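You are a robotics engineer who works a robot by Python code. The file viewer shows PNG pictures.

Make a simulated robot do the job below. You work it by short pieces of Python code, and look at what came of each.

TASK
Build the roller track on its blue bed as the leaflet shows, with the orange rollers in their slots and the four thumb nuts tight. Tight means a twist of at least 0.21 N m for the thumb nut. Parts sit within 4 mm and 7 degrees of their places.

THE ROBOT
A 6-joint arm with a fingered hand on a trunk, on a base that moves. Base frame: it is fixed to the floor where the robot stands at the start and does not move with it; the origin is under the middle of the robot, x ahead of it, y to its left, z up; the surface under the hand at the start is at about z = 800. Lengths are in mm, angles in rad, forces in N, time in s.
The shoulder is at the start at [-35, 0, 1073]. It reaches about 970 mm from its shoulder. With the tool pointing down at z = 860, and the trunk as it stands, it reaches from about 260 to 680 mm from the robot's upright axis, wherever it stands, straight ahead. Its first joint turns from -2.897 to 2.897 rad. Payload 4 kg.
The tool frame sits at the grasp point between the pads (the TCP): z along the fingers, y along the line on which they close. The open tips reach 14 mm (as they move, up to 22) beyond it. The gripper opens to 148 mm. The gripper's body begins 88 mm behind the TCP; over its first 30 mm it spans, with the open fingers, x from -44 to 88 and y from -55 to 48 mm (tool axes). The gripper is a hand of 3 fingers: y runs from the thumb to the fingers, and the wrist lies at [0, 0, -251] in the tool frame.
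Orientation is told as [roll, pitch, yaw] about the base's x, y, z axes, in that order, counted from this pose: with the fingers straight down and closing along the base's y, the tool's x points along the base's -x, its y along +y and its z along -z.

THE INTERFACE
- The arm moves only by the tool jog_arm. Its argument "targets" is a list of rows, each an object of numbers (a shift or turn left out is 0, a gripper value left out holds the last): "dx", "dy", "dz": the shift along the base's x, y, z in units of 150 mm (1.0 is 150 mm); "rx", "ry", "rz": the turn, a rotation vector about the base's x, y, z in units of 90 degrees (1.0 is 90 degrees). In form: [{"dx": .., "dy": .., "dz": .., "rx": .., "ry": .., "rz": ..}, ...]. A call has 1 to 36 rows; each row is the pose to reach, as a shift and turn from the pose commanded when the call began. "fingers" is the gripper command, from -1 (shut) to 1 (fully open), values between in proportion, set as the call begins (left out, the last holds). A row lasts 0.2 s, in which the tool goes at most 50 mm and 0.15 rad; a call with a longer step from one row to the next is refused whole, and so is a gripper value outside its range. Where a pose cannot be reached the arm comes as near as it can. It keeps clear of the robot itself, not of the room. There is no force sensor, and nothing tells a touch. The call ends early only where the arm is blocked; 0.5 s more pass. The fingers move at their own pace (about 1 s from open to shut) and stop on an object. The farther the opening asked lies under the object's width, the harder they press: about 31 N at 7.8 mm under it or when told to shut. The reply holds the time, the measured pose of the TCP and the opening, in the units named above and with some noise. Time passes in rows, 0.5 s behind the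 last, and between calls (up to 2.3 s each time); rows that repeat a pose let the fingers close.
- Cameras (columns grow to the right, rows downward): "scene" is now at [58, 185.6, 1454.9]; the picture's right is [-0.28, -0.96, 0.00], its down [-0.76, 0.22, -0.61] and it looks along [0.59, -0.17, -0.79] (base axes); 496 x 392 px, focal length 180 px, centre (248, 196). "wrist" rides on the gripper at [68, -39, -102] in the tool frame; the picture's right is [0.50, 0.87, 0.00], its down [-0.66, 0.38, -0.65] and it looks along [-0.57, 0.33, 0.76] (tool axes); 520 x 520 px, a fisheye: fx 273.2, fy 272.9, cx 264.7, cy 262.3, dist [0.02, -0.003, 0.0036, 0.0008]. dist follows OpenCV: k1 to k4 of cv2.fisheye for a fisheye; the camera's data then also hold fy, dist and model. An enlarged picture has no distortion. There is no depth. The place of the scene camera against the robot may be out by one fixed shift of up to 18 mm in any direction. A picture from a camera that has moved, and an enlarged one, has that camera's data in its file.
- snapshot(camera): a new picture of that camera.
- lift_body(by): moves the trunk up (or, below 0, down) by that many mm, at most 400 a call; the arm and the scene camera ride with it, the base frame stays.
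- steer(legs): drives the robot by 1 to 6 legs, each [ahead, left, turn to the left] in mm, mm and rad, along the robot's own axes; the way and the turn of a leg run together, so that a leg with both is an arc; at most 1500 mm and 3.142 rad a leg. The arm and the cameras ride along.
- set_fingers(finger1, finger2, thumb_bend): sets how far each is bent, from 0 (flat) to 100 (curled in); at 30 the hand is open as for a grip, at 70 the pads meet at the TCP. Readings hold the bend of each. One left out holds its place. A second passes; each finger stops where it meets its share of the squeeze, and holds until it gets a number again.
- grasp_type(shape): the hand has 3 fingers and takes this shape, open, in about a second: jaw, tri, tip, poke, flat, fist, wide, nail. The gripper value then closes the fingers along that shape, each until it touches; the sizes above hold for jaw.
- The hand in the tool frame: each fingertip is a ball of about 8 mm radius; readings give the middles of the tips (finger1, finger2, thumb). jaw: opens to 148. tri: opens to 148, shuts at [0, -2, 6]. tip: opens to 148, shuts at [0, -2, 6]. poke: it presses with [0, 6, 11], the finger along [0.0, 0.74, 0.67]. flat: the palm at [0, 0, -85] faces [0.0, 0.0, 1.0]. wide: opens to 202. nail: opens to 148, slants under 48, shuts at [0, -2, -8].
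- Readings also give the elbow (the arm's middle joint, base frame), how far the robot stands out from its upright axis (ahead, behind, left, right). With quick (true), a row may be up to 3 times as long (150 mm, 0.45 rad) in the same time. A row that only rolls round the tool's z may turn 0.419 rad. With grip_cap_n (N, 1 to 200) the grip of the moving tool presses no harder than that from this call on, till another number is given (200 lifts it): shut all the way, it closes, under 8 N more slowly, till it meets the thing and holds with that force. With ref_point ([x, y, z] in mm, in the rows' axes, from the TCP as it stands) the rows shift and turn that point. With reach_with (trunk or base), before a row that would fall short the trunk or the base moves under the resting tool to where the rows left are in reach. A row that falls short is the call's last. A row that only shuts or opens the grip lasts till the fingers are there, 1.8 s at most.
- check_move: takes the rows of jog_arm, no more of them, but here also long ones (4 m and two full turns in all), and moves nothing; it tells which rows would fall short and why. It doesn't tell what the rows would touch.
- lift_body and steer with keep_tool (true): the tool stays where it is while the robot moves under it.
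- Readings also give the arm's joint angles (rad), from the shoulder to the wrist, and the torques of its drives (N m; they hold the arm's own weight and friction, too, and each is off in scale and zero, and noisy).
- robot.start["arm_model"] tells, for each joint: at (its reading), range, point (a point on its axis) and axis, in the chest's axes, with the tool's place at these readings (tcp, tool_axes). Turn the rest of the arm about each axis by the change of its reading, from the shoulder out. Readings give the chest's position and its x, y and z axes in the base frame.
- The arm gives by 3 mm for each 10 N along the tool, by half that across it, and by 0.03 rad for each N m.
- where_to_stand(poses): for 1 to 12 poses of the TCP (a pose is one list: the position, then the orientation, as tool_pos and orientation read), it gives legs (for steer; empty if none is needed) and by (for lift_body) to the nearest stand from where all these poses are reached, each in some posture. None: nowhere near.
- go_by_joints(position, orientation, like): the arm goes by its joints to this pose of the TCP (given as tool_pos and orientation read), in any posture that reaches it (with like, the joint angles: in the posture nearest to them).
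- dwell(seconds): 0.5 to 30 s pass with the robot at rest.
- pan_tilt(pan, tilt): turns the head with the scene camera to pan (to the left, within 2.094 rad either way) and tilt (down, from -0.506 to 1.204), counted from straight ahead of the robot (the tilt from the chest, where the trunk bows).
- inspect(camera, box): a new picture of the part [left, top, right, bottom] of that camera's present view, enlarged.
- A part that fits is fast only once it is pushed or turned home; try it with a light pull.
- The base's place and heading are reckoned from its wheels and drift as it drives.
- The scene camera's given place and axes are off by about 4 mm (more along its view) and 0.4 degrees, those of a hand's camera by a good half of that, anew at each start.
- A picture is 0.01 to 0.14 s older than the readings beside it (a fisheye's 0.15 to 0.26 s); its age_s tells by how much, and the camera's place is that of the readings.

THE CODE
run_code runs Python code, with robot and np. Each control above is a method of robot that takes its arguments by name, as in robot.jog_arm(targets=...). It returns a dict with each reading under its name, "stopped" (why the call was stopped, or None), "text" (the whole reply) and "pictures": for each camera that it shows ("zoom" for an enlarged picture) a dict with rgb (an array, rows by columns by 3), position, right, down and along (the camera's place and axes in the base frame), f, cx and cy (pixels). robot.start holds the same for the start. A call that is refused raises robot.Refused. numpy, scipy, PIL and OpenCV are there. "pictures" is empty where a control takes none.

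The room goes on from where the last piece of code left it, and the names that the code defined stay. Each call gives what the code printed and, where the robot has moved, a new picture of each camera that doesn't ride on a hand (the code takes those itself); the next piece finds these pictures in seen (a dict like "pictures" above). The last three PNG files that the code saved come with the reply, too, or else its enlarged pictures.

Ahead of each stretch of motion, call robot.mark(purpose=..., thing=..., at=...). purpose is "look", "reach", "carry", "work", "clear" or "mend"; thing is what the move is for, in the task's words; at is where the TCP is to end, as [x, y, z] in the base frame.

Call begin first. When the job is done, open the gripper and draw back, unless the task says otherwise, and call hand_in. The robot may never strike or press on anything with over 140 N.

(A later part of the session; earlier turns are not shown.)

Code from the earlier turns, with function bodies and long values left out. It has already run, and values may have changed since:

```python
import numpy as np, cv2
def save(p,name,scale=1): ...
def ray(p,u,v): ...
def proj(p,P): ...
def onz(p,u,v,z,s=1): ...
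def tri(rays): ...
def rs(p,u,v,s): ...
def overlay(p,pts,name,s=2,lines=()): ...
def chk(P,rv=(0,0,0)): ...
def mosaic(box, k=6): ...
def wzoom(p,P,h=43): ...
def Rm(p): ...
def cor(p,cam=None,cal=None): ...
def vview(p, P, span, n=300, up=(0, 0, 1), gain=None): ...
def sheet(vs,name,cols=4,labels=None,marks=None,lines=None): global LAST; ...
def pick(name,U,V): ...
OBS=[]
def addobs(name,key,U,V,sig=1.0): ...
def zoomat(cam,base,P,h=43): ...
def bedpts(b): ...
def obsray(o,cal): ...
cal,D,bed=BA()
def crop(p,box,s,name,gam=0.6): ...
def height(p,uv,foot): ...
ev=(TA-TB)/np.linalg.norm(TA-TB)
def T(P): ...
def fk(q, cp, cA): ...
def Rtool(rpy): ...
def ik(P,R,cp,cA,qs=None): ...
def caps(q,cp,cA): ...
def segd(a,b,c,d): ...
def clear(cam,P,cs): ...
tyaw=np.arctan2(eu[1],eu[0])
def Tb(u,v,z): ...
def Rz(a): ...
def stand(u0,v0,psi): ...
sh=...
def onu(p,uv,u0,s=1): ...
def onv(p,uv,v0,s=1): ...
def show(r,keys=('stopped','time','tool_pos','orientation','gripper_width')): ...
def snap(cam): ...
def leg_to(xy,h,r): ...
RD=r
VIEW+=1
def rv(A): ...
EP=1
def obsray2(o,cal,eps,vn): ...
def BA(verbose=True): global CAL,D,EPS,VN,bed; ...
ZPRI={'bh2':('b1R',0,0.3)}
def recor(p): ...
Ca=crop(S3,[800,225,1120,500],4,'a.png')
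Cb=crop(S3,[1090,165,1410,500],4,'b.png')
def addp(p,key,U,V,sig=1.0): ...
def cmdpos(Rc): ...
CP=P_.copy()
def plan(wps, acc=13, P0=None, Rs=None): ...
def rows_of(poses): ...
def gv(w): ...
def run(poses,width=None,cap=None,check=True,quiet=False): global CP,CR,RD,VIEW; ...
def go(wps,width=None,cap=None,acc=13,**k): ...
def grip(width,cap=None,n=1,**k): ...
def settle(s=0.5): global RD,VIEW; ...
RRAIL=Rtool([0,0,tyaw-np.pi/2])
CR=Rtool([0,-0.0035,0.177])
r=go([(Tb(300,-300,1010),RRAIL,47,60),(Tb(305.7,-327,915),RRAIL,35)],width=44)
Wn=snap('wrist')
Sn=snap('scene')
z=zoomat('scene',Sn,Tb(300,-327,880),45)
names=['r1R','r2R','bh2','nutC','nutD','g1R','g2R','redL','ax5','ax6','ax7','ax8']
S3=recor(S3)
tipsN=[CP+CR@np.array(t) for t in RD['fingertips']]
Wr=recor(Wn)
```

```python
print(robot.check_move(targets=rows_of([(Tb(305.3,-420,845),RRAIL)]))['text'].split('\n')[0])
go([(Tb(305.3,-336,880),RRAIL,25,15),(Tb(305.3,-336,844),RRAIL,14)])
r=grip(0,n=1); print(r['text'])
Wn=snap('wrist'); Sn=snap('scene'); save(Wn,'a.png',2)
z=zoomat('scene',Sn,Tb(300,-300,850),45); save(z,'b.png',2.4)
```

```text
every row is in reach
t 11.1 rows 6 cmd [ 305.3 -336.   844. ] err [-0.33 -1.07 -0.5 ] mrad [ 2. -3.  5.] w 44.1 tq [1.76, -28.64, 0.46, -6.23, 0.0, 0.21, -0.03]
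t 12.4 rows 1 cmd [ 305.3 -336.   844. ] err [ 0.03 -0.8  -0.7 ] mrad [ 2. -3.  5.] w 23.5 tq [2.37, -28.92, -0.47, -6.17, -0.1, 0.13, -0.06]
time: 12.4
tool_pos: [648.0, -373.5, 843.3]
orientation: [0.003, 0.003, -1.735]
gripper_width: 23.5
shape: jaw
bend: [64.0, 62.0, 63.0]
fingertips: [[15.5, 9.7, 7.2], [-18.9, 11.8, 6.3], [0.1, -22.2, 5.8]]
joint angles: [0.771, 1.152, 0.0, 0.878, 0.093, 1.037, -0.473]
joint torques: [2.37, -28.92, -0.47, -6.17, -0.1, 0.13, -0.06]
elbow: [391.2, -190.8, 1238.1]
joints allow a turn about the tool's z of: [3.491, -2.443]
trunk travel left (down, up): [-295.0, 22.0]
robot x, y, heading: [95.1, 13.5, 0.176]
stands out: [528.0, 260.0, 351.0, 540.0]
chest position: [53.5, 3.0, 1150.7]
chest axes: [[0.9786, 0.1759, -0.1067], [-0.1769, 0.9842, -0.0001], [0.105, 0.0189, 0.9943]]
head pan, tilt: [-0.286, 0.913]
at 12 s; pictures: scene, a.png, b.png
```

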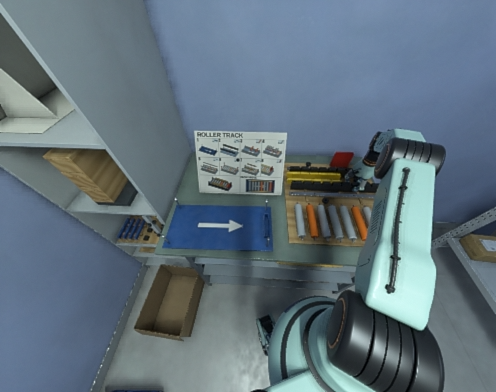

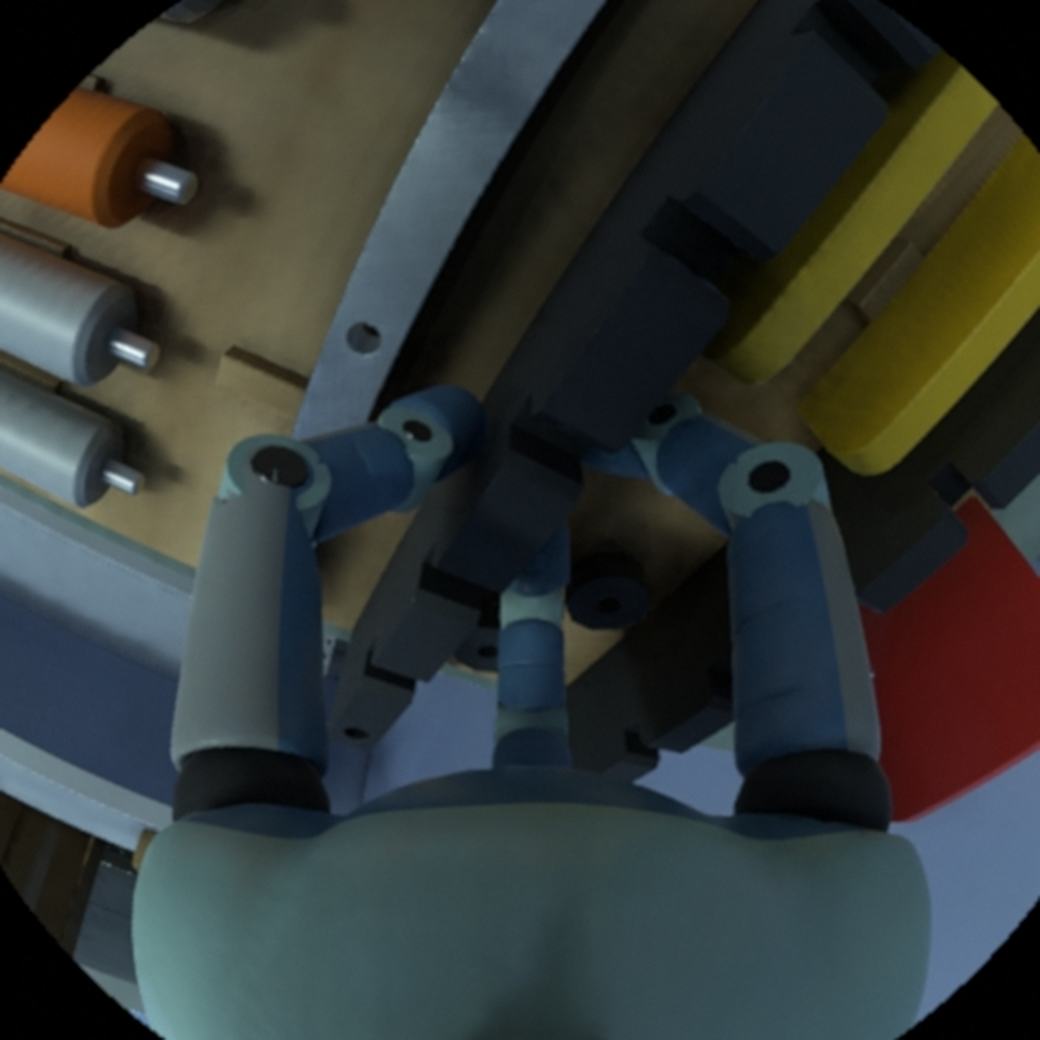

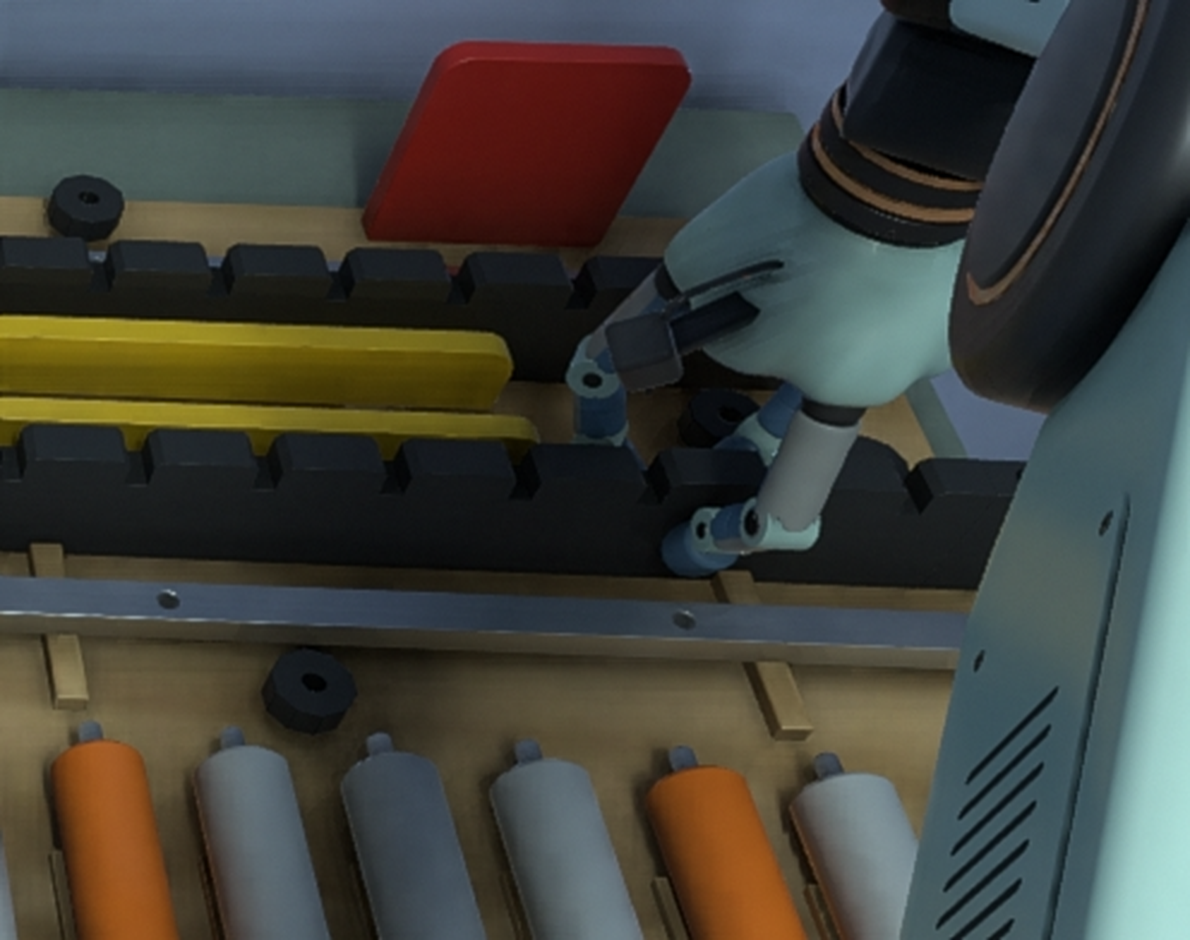

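```python
sheet([vview(zoomat('scene',Sn,D['r1L']),D['r1L'],50,400),vview(zoomat('wrist',Wn,D['r1R']),D['r1R'],50,400),vview(zoomat('wrist',Wn,D['bh2']),D['bh2'],50,400),vview(zoomat('wrist',Wn,D['nutC']),D['nutC'],50,400),vview(zoomat('wrist',Wn,CP,90),CP,100,400),vview(zoomat('scene',Sn,CP),CP,100,400)],'a.png',cols=3)
```

```text
at 12 s; pictures: a.png
```

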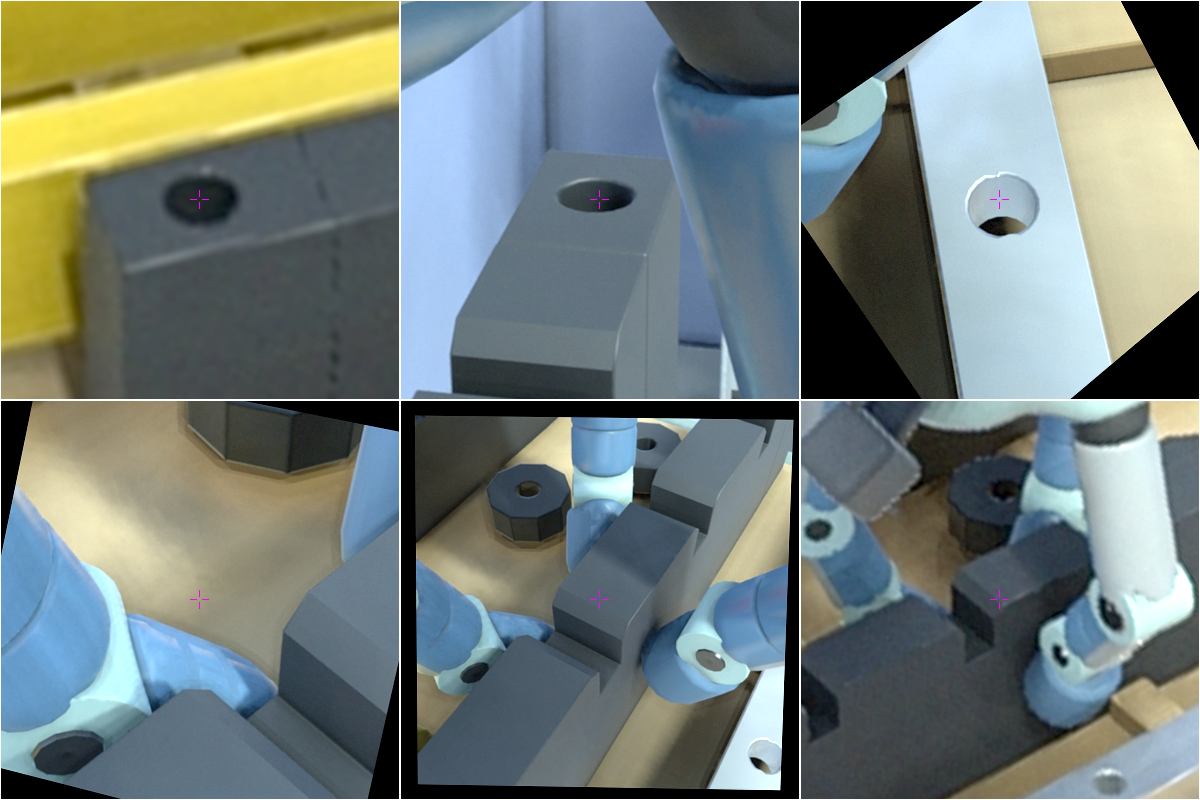

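```python
v,o1,d1=pick('a.png',527,489); v,o2,d2=pick('a.png',1003,489); P,e=tri([(o1,d1),(o2,d2)]); print(T(P),e, T(o1+d1*(821.3-o1[2])/d1[2]))
tipsN=[CP+CR@np.array(t) for t in RD['fingertips']]
sheet([vview(zoomat('wrist',Wn,tipsN[2],50),tipsN[2],60,600),vview(zoomat('scene',Sn,tipsN[2]),tipsN[2],60,600),vview(zoomat('wrist',Wn,tipsN[0],60),tipsN[0],60,600),vview(zoomat('wrist',Wn,tipsN[1],60),tipsN[1],80,600)],'b.png',cols=2,marks=[[tipsN[2]],[tipsN[2]],[tipsN[0],D['nutC']],[tipsN[1],D['nutD']]])
```

```text
[ 367.22 -384.92  815.83] [0.13, 0.13] [ 363.07 -380.24  821.3 ]
at 12 s; pictures: b.png
```

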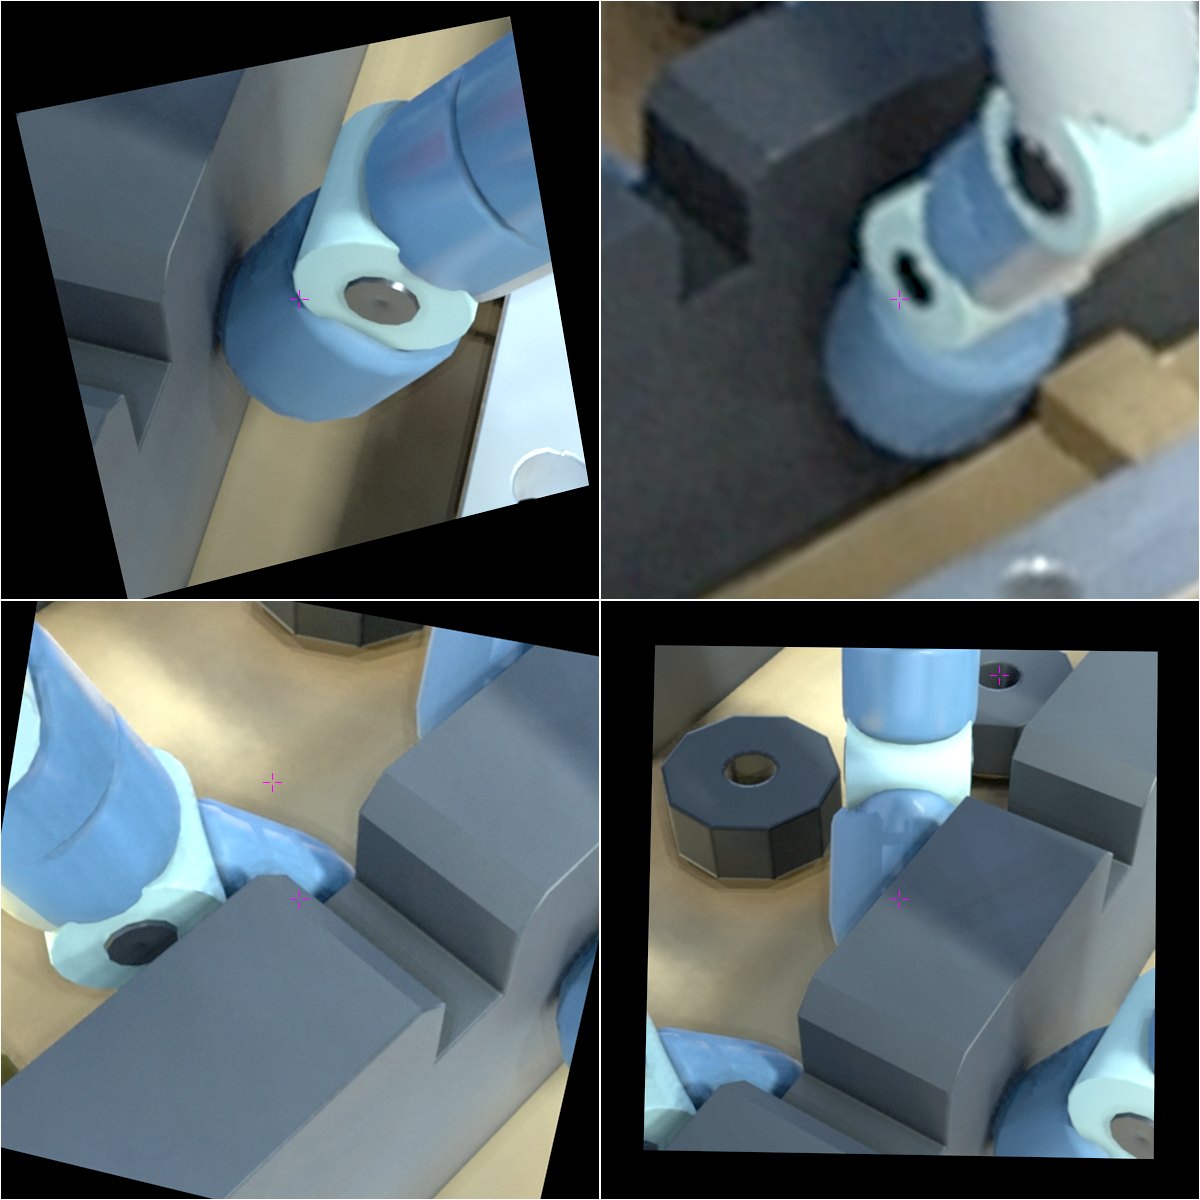

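```python
D['nutC']=Tb(367.2,-384.9,815.8)
robot.mark(purpose='carry',thing='first side rail',at=((D['s3t']+D['s4t'])/2+[0,0,-38]).round().tolist())
r=go([(CP+[0,0,14],None,6)]); print(r['fingertips'],r['bend'])
Wn=snap('wrist'); Sn=snap('scene'); save(Wn,'a.png',2)
up=np.array([0,0,14.])
sheet([vview(zoomat('scene',Sn,D['r1L']),D['r1L']+up,80,400),vview(zoomat('wrist',Wn,D['r1R']+up),D['r1R']+up,50,400),vview(zoomat('wrist',Wn,Tb(336,-337,810),70),Tb(336,-337,808),80,400)],'b.png',cols=3)
```

```text
t 13.5 rows 3 cmd [ 305.3 -336.   858. ] err [ 0.61 -0.6  -1.6 ] mrad [ 1. -3.  6.] w 19.4 tq [2.78, -31.97, 0.03, -7.52, 0.15, 0.12, 0.01]
[[2.5, 6.2, 3.8], [-8.5, 8.1, 0.7], [-0.5, -19.5, 4.3]] [71.0, 71.0, 63.0]
at 13 s; pictures: scene, a.png, b.png
```

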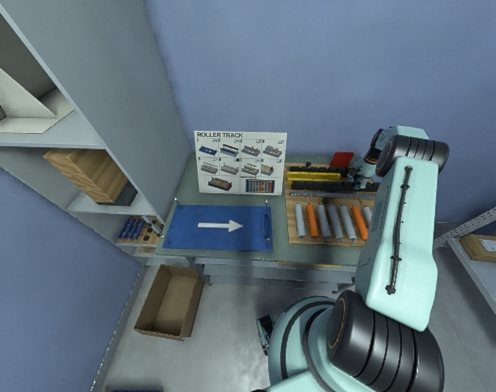

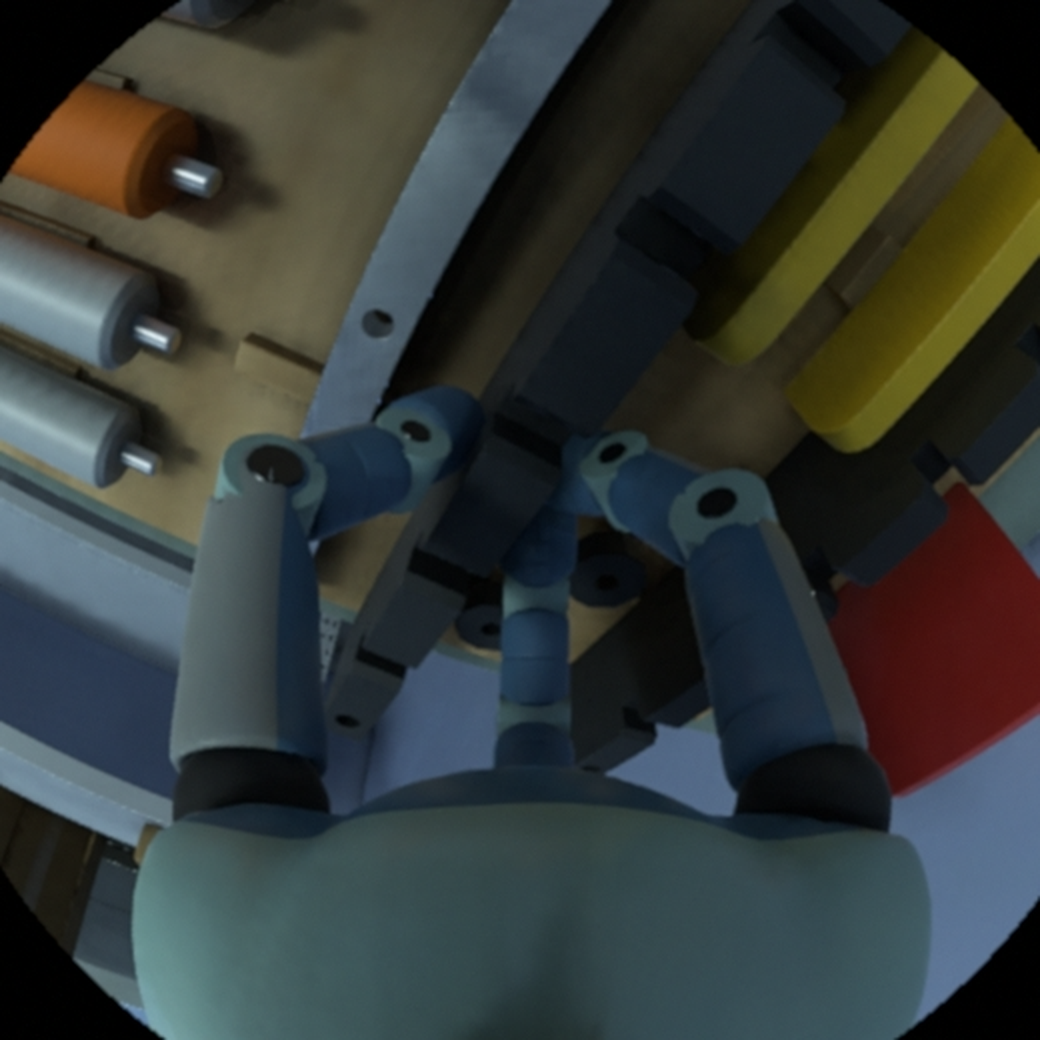

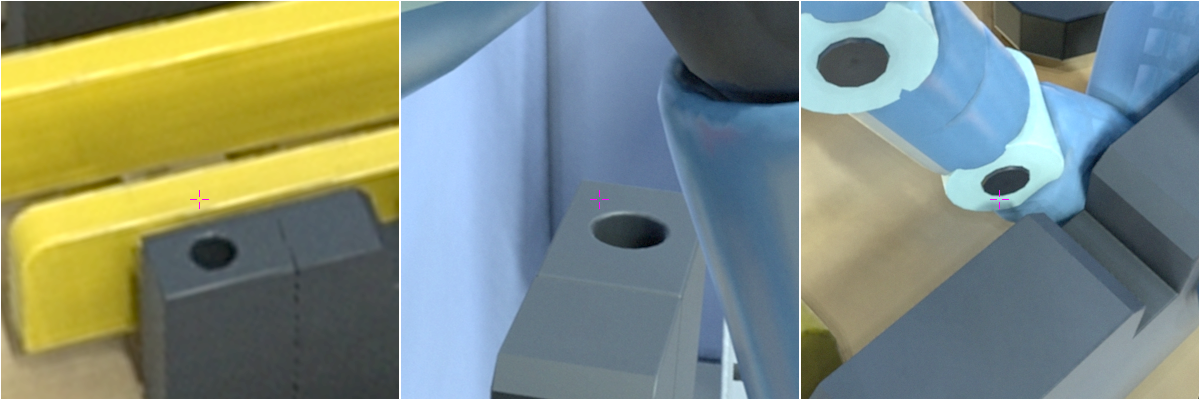

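```python
print(robot.check_move(targets=rows_of([(Tb(307.5,-424,858),RRAIL),(Tb(307.5,-426,851),RRAIL)]))['text'].split('\n')[0])
robot.mark(purpose='work',thing='first side rail, drawn clear of the guide',at=Tb(307.5,-424,851.5).round().tolist())
r=go([(Tb(307.5,-346,858),None,12,5),(Tb(307.5,-424,857),None,20,5),(Tb(307.5,-424,851.5),None,6)]); print(r['fingertips'],r['bend'])
Wn=snap('wrist'); Sn=snap('scene'); save(Wn,'a.png',2)
sh=-88*ev
sheet([vview(zoomat('scene',Sn,D['r1L']+sh),D['r1L']+sh,80,400),vview(zoomat('wrist',Wn,D['r1R']+sh),D['r1R']+sh,50,400),vview(zoomat('scene',Sn,Tb(336,-337,810)),Tb(336,-337,808),120,400)],'b.png',cols=3)
```

```text
every row is in reach
Traceback (most recent call last):
  File "code35", line 4, in <module>
    r=go([(Tb(307.5,-346,858),None,12,5),(Tb(307.5,-424,857),None,20,5),(Tb(307.5,-424,851.5),None,6)]); print(r['fingertips'],r['bend'])
  File "code27", line 59, in go
    def go(wps,width=None,cap=None,acc=13,**k): return run(plan(wps,acc),width,cap,**k)
                                                       ~~~^^^^^^^^^^^^^^^^^^^^^^^^^^^^^
  File "code27", line 51, in run
    if not t.startswith('every row'): raise RuntimeError(t)
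                                      ^^^^^^^^^^^^^^^^^^^^^
RuntimeError: would fall short: row 6, 7 (row 6: the arm is stretched; short by 4.0 mm and 0.0 rad; no clear posture reaches the last pose from here; it does with the base 100.0 mm ahead and 0.0 to the left; it does with the tool turned by [-0.052, -0.262, 0.0] rad about the base axes; with reach_with the robot looks for a place from which the rows are in reach)
fingertips at the last pose, as now bent (base frame): [[643.0, -459.0, 848.0], [642.0, -469.0, 851.0], [616.0, -457.0, 847.0]]
at 13 s; pictures: scene
```

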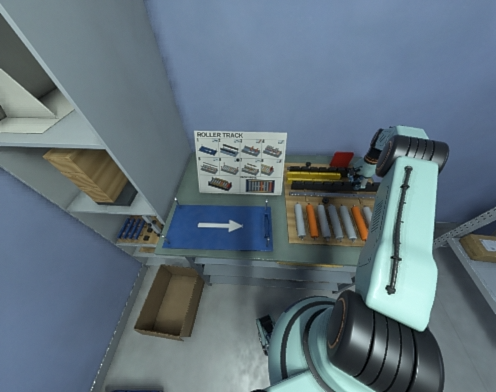

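```python
robot.mark(purpose='work',thing='first side rail, drawn clear of the guide',at=Tb(307.5,-417,851.5).round().tolist())
r=go([(Tb(307.5,-346,858),None,12,5),(Tb(307.5,-417,857),None,18,5),(Tb(307.5,-417,851.5),None,6)]); print(r['fingertips'],r['bend'])
Wn=snap('wrist'); Sn=snap('scene'); save(Wn,'a.png',2)
sh=-81*ev
sheet([vview(zoomat('scene',Sn,D['r1L']+sh),D['r1L']+sh,80,400),vview(zoomat('wrist',Wn,D['r1R']+sh),D['r1R']+sh,50,400),vview(zoomat('scene',Sn,Tb(336,-337,810)),Tb(336,-337,808),120,400)],'b.png',cols=3)
```

```text
t 15.3 rows 7 cmd [ 307.5 -417.   851.5] err [ 0.64 -0.48  0.5 ] mrad [ 0. -3.  3.] w 18.9 tq [2.24, -33.18, -0.32, -7.16, 0.1, 0.08, -0.02]
[[2.5, 6.2, 3.8], [-8.1, 7.5, 0.5], [-0.5, -19.5, 4.3]] [71.0, 71.0, 63.0]
at 15 s; pictures: scene, a.png, b.png
```

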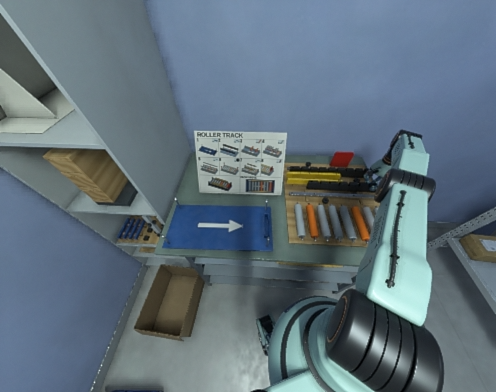

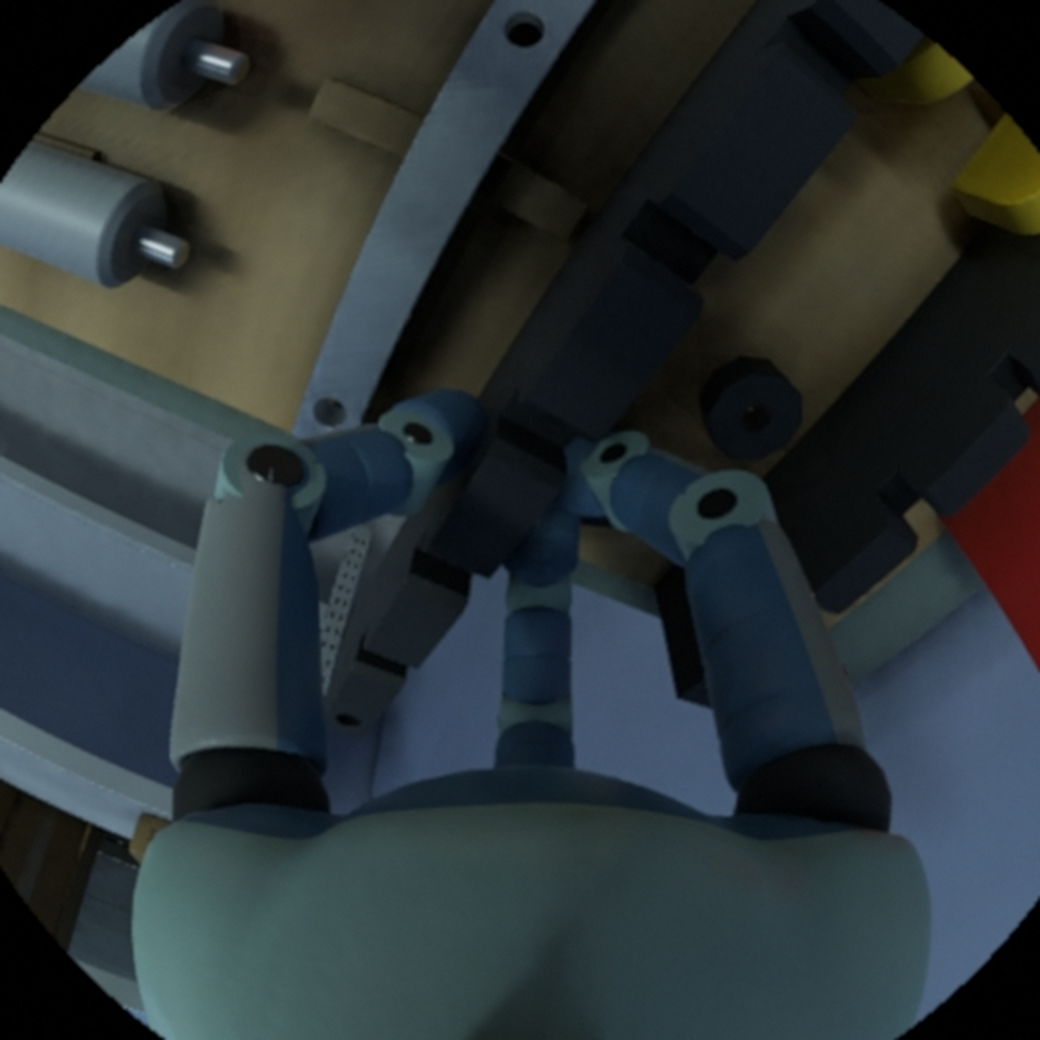

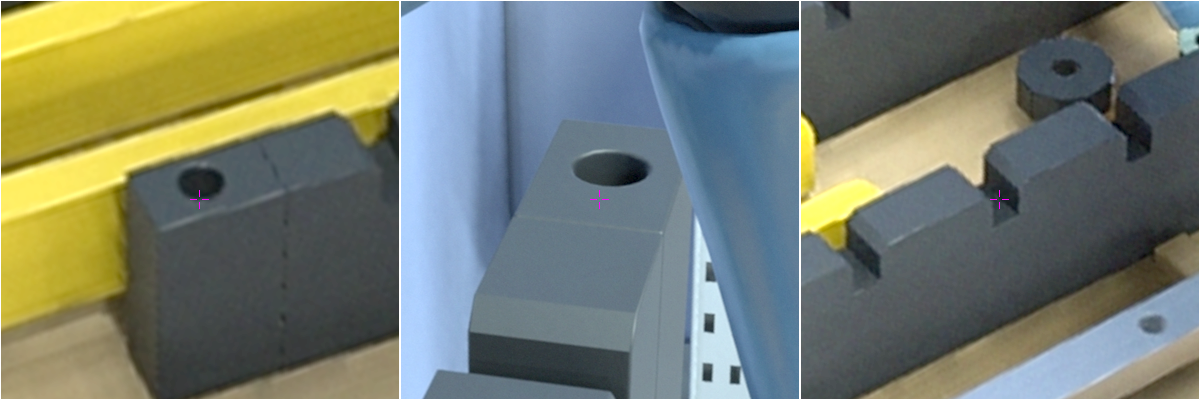

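```python
robot.mark(purpose='reach',thing='first side rail, at its middle',at=Tb(301,-343,845).round().tolist())
ps=[(CP.copy(),CR)]+plan([(Tb(307,-412,855),None,10,4),(Tb(306,-344,852),None,25)])
r=run(ps,width=56); print(r['fingertips'],r['bend'])
Wn=snap('wrist'); Sn=snap('scene'); save(Wn,'a.png',2)
sheet([vview(zoomat('scene',Sn,D['r1L']+sh),D['r1L']+sh,50,400),vview(zoomat('wrist',Wn,D['r1R']+sh),D['r1R']+sh,50,400),vview(zoomat('wrist',Wn,CP,90),CP,100,400)],'b.png',cols=3)
```

```text
t 17.9 rows 7 cmd [ 306. -344.  852.] err [0.76 0.03 0.8 ] mrad [-0. -1.  2.] w 57.1 tq [2.1, -28.73, -0.12, -6.77, 0.12, 0.19, -0.02]
[[30.7, 18.0, 6.4], [-30.9, 17.6, 5.8], [0.2, -36.8, 5.8]] [55.0, 55.0, 54.0]
at 18 s; pictures: scene, a.png, b.png
```

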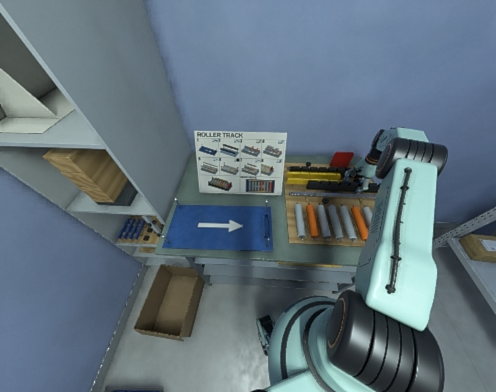

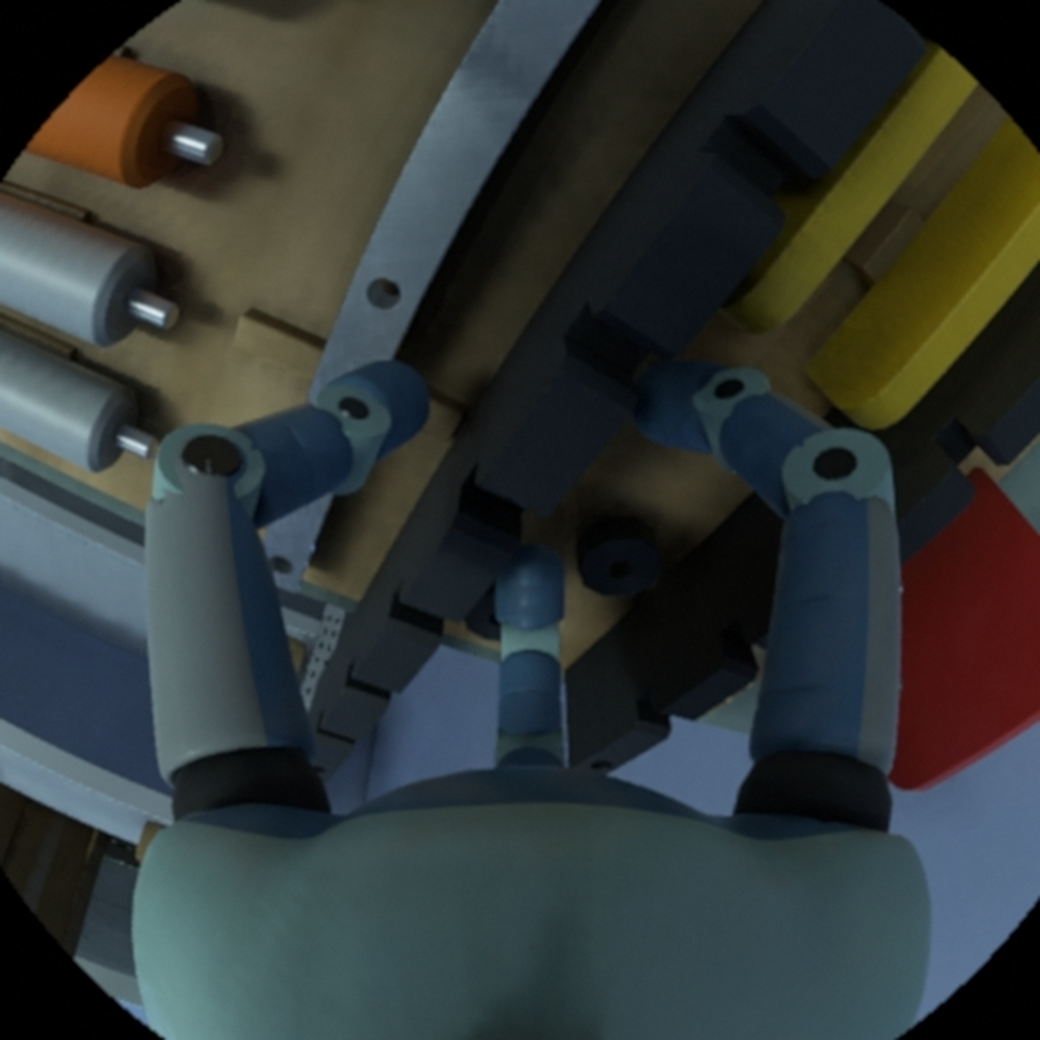

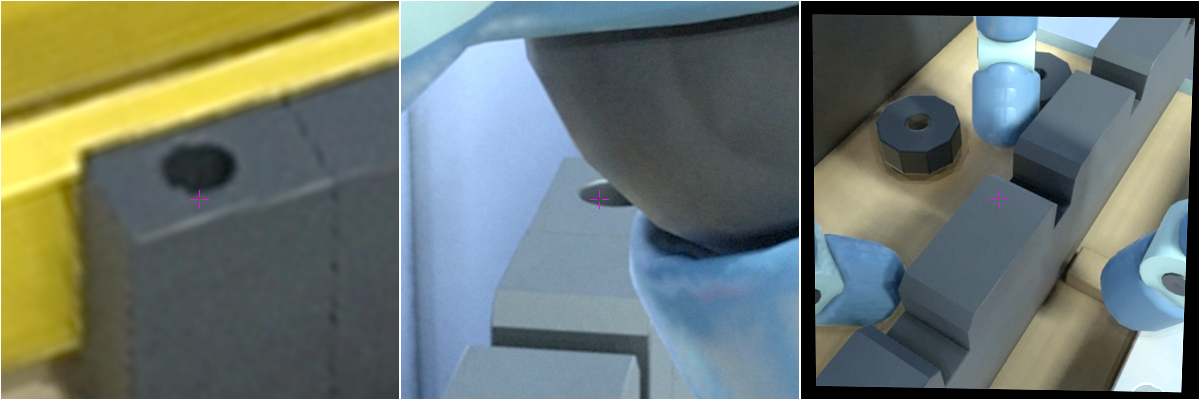

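```python
v,o,d=pick('b.png',198,167); L_=o+d*(857.6-o[2])/d[2]; v,o,d=pick('b.png',609,193); R_=o+d*(857.6-o[2])/d[2]; print(T(L_),T(R_))
Pn=Tb(336.3,-337.5,805)
vs=[vview(zoomat('wrist',Wn,Pn,50),Pn,70,600),vview(zoomat('wrist',Wn,D['nutC'],40),D['nutC'],50,600),vview(zoomat('scene',Sn,D['nutA']),D['nutA'],70,600),vview(zoomat('wrist',Wn,CP+[0,0,5],110),CP+[0,0,5],110,600)]
ln=[[Tb(u,v_,857.6) for v_ in (-280,-420)] for u in (292.5,310.5)]
sheet(vs,'a.png',cols=2,lines=[None,None,None,ln])
```

```text
[ 304.99 -125.59  857.6 ] [ 298.79 -536.    857.6 ]
at 18 s; pictures: a.png
```

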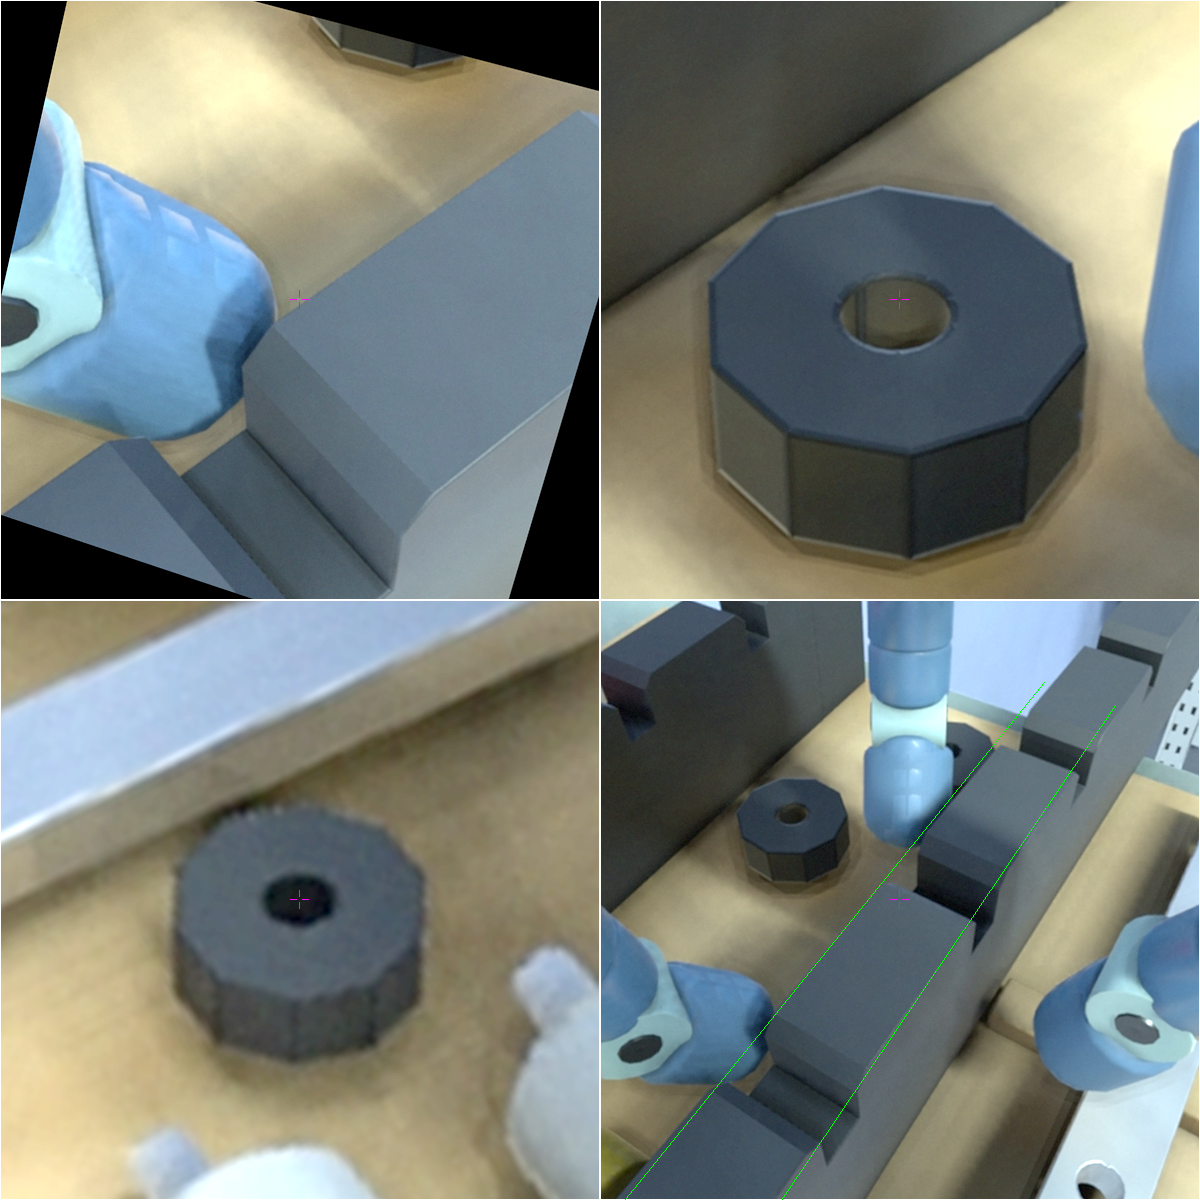

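```python
D['nutC']=Tb(363.1,-380.2,821.3)
R1=Rtool([0,0,tyaw-np.pi/2-0.016])
go([(Tb(305,-343,845),R1,8,2),(Tb(301,-343,845),R1,5)])
def sf(**k):
    global RD,VIEW
    RD=robot.set_fingers(**k); VIEW+=1; print('t',RD['time'],RD['stopped'],RD['fingertips'],RD['bend'],RD['gripper_width']); return RD
r=sf(thumb_bend=80); print(r['text'])
Wn=snap('wrist'); Sn=snap('scene'); save(Wn,'a.png',2)
sheet([vview(zoomat('scene',Sn,L_),L_,50,400),vview(zoomat('wrist',Wn,R_),R_,50,400),vview(zoomat('wrist',Wn,CP,90),CP,100,400)],'b.png',cols=3)
```

```text
t 18.8 rows 3 cmd [ 301. -343.  845.] err [ 0.74  0.51 -0.8 ] mrad [-1. -2.  2.] w 57.1 tq [2.05, -29.38, -0.01, -6.33, 0.0, 0.09, 0.0]
t 20.1 None [[31.5, 24.7, 6.3], [-30.4, 27.7, 6.1], [-0.6, -2.5, 3.5]] [53.0, 52.0, 74.0] 26.9
time: 20.1
tool_pos: [640.8, -379.5, 845.0]
orientation: [-0.001, -0.001, -1.748]
gripper_width: 26.9
shape: fingers
bend: [53.0, 52.0, 74.0]
fingertips: [[31.5, 24.7, 6.3], [-30.4, 27.7, 6.1], [-0.6, -2.5, 3.5]]
joint angles: [0.782, 1.141, 0.0, 0.894, 0.086, 1.033, -0.468]
joint torques: [0.32, -30.57, -0.18, -7.5, 0.72, -0.76, 0.18]
elbow: [390.2, -191.8, 1242.8]
trunk travel left (down, up): [-295.0, 22.0]
robot x, y, heading: [95.0, 13.5, 0.176]
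stands out: [528.0, 261.0, 351.0, 554.0]
chest position: [53.0, 3.8, 1150.7]
chest axes: [[0.9787, 0.1757, -0.1061], [-0.1767, 0.9843, -0.0002], [0.1044, 0.0189, 0.9944]]
head pan, tilt: [-0.286, 0.913]
at 20 s; pictures: scene, a.png, b.png
```

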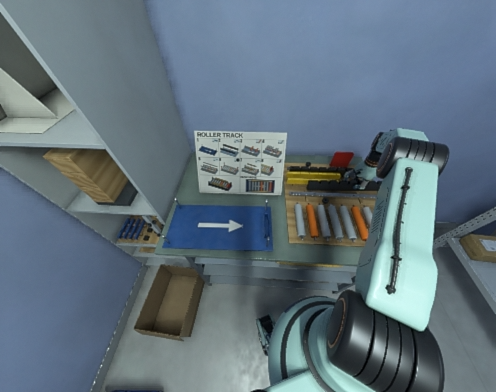

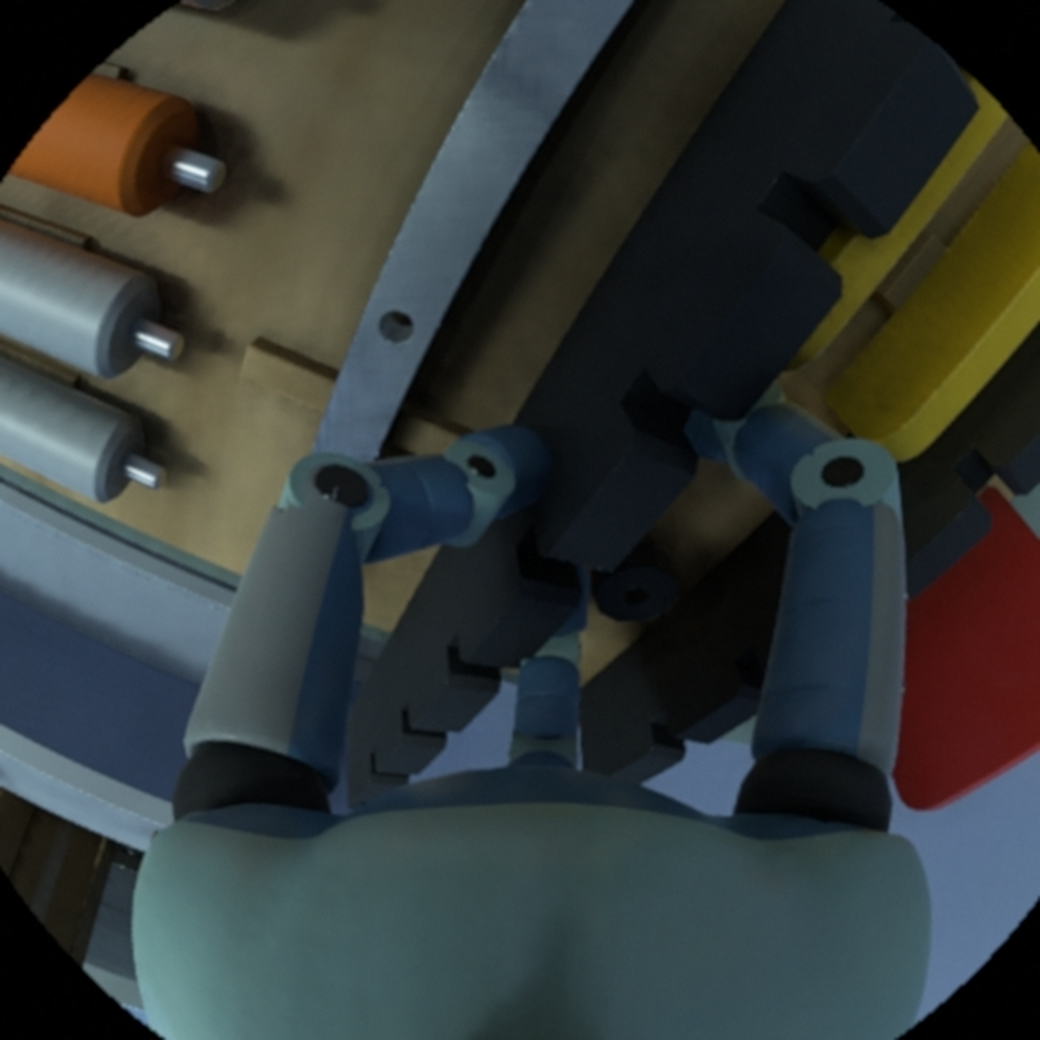

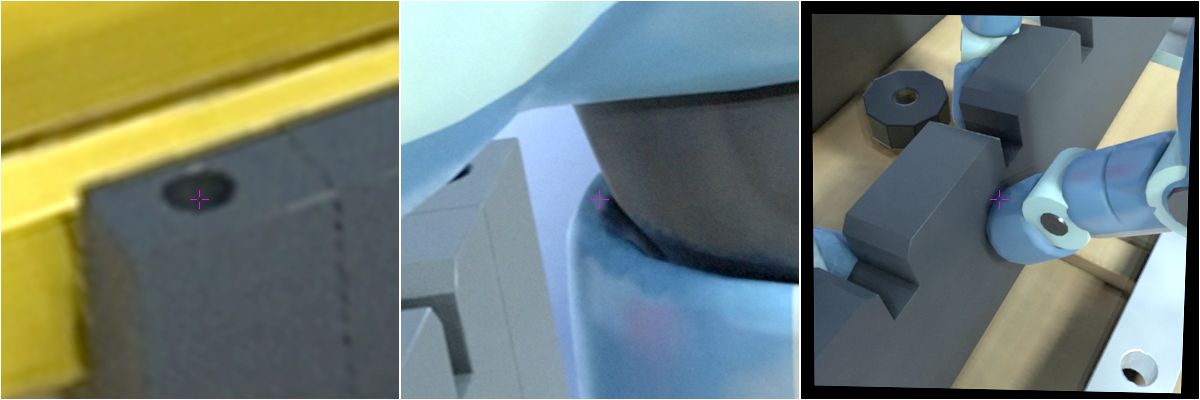

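```python
robot.mark(purpose='mend',thing='first side rail',at=Tb(290,-343,845).round().tolist())
R1=Rtool([0,0,tyaw-np.pi/2-0.04])
r=go([(Tb(290,-343,845),R1,4)]); print(r['fingertips'],r['bend'])
Wn=snap('wrist'); Sn=snap('scene'); save(Wn,'a.png',2)
sheet([vview(zoomat('scene',Sn,L_),L_+[0,0,-20],100,600),vview(zoomat('wrist',Wn,R_),R_+[0,0,-15],80,600),vview(zoomat('wrist',Wn,CP,100),CP,100,600),vview(zoomat('scene',Sn,Tb(330,-250,830)),Tb(330,-250,830),220,600)],'b.png',cols=2,marks=[[L_,Tb(320,-11,817)],[R_],None,[D['g2R']]])
```

```text
t 21.2 rows 4 cmd [ 290. -343.  845.] err [-0.13 -0.7  -0.4 ] mrad [-4.  2.  7.] w 27.3 tq [2.23, -28.8, -0.01, -5.86, -0.27, 0.25, 0.06]
[[32.2, 27.6, 6.5], [-31.3, 29.1, 7.1], [0.2, 0.0, 3.0]] [52.0, 52.0, 72.0]
at 21 s; pictures: scene, a.png, b.png
```

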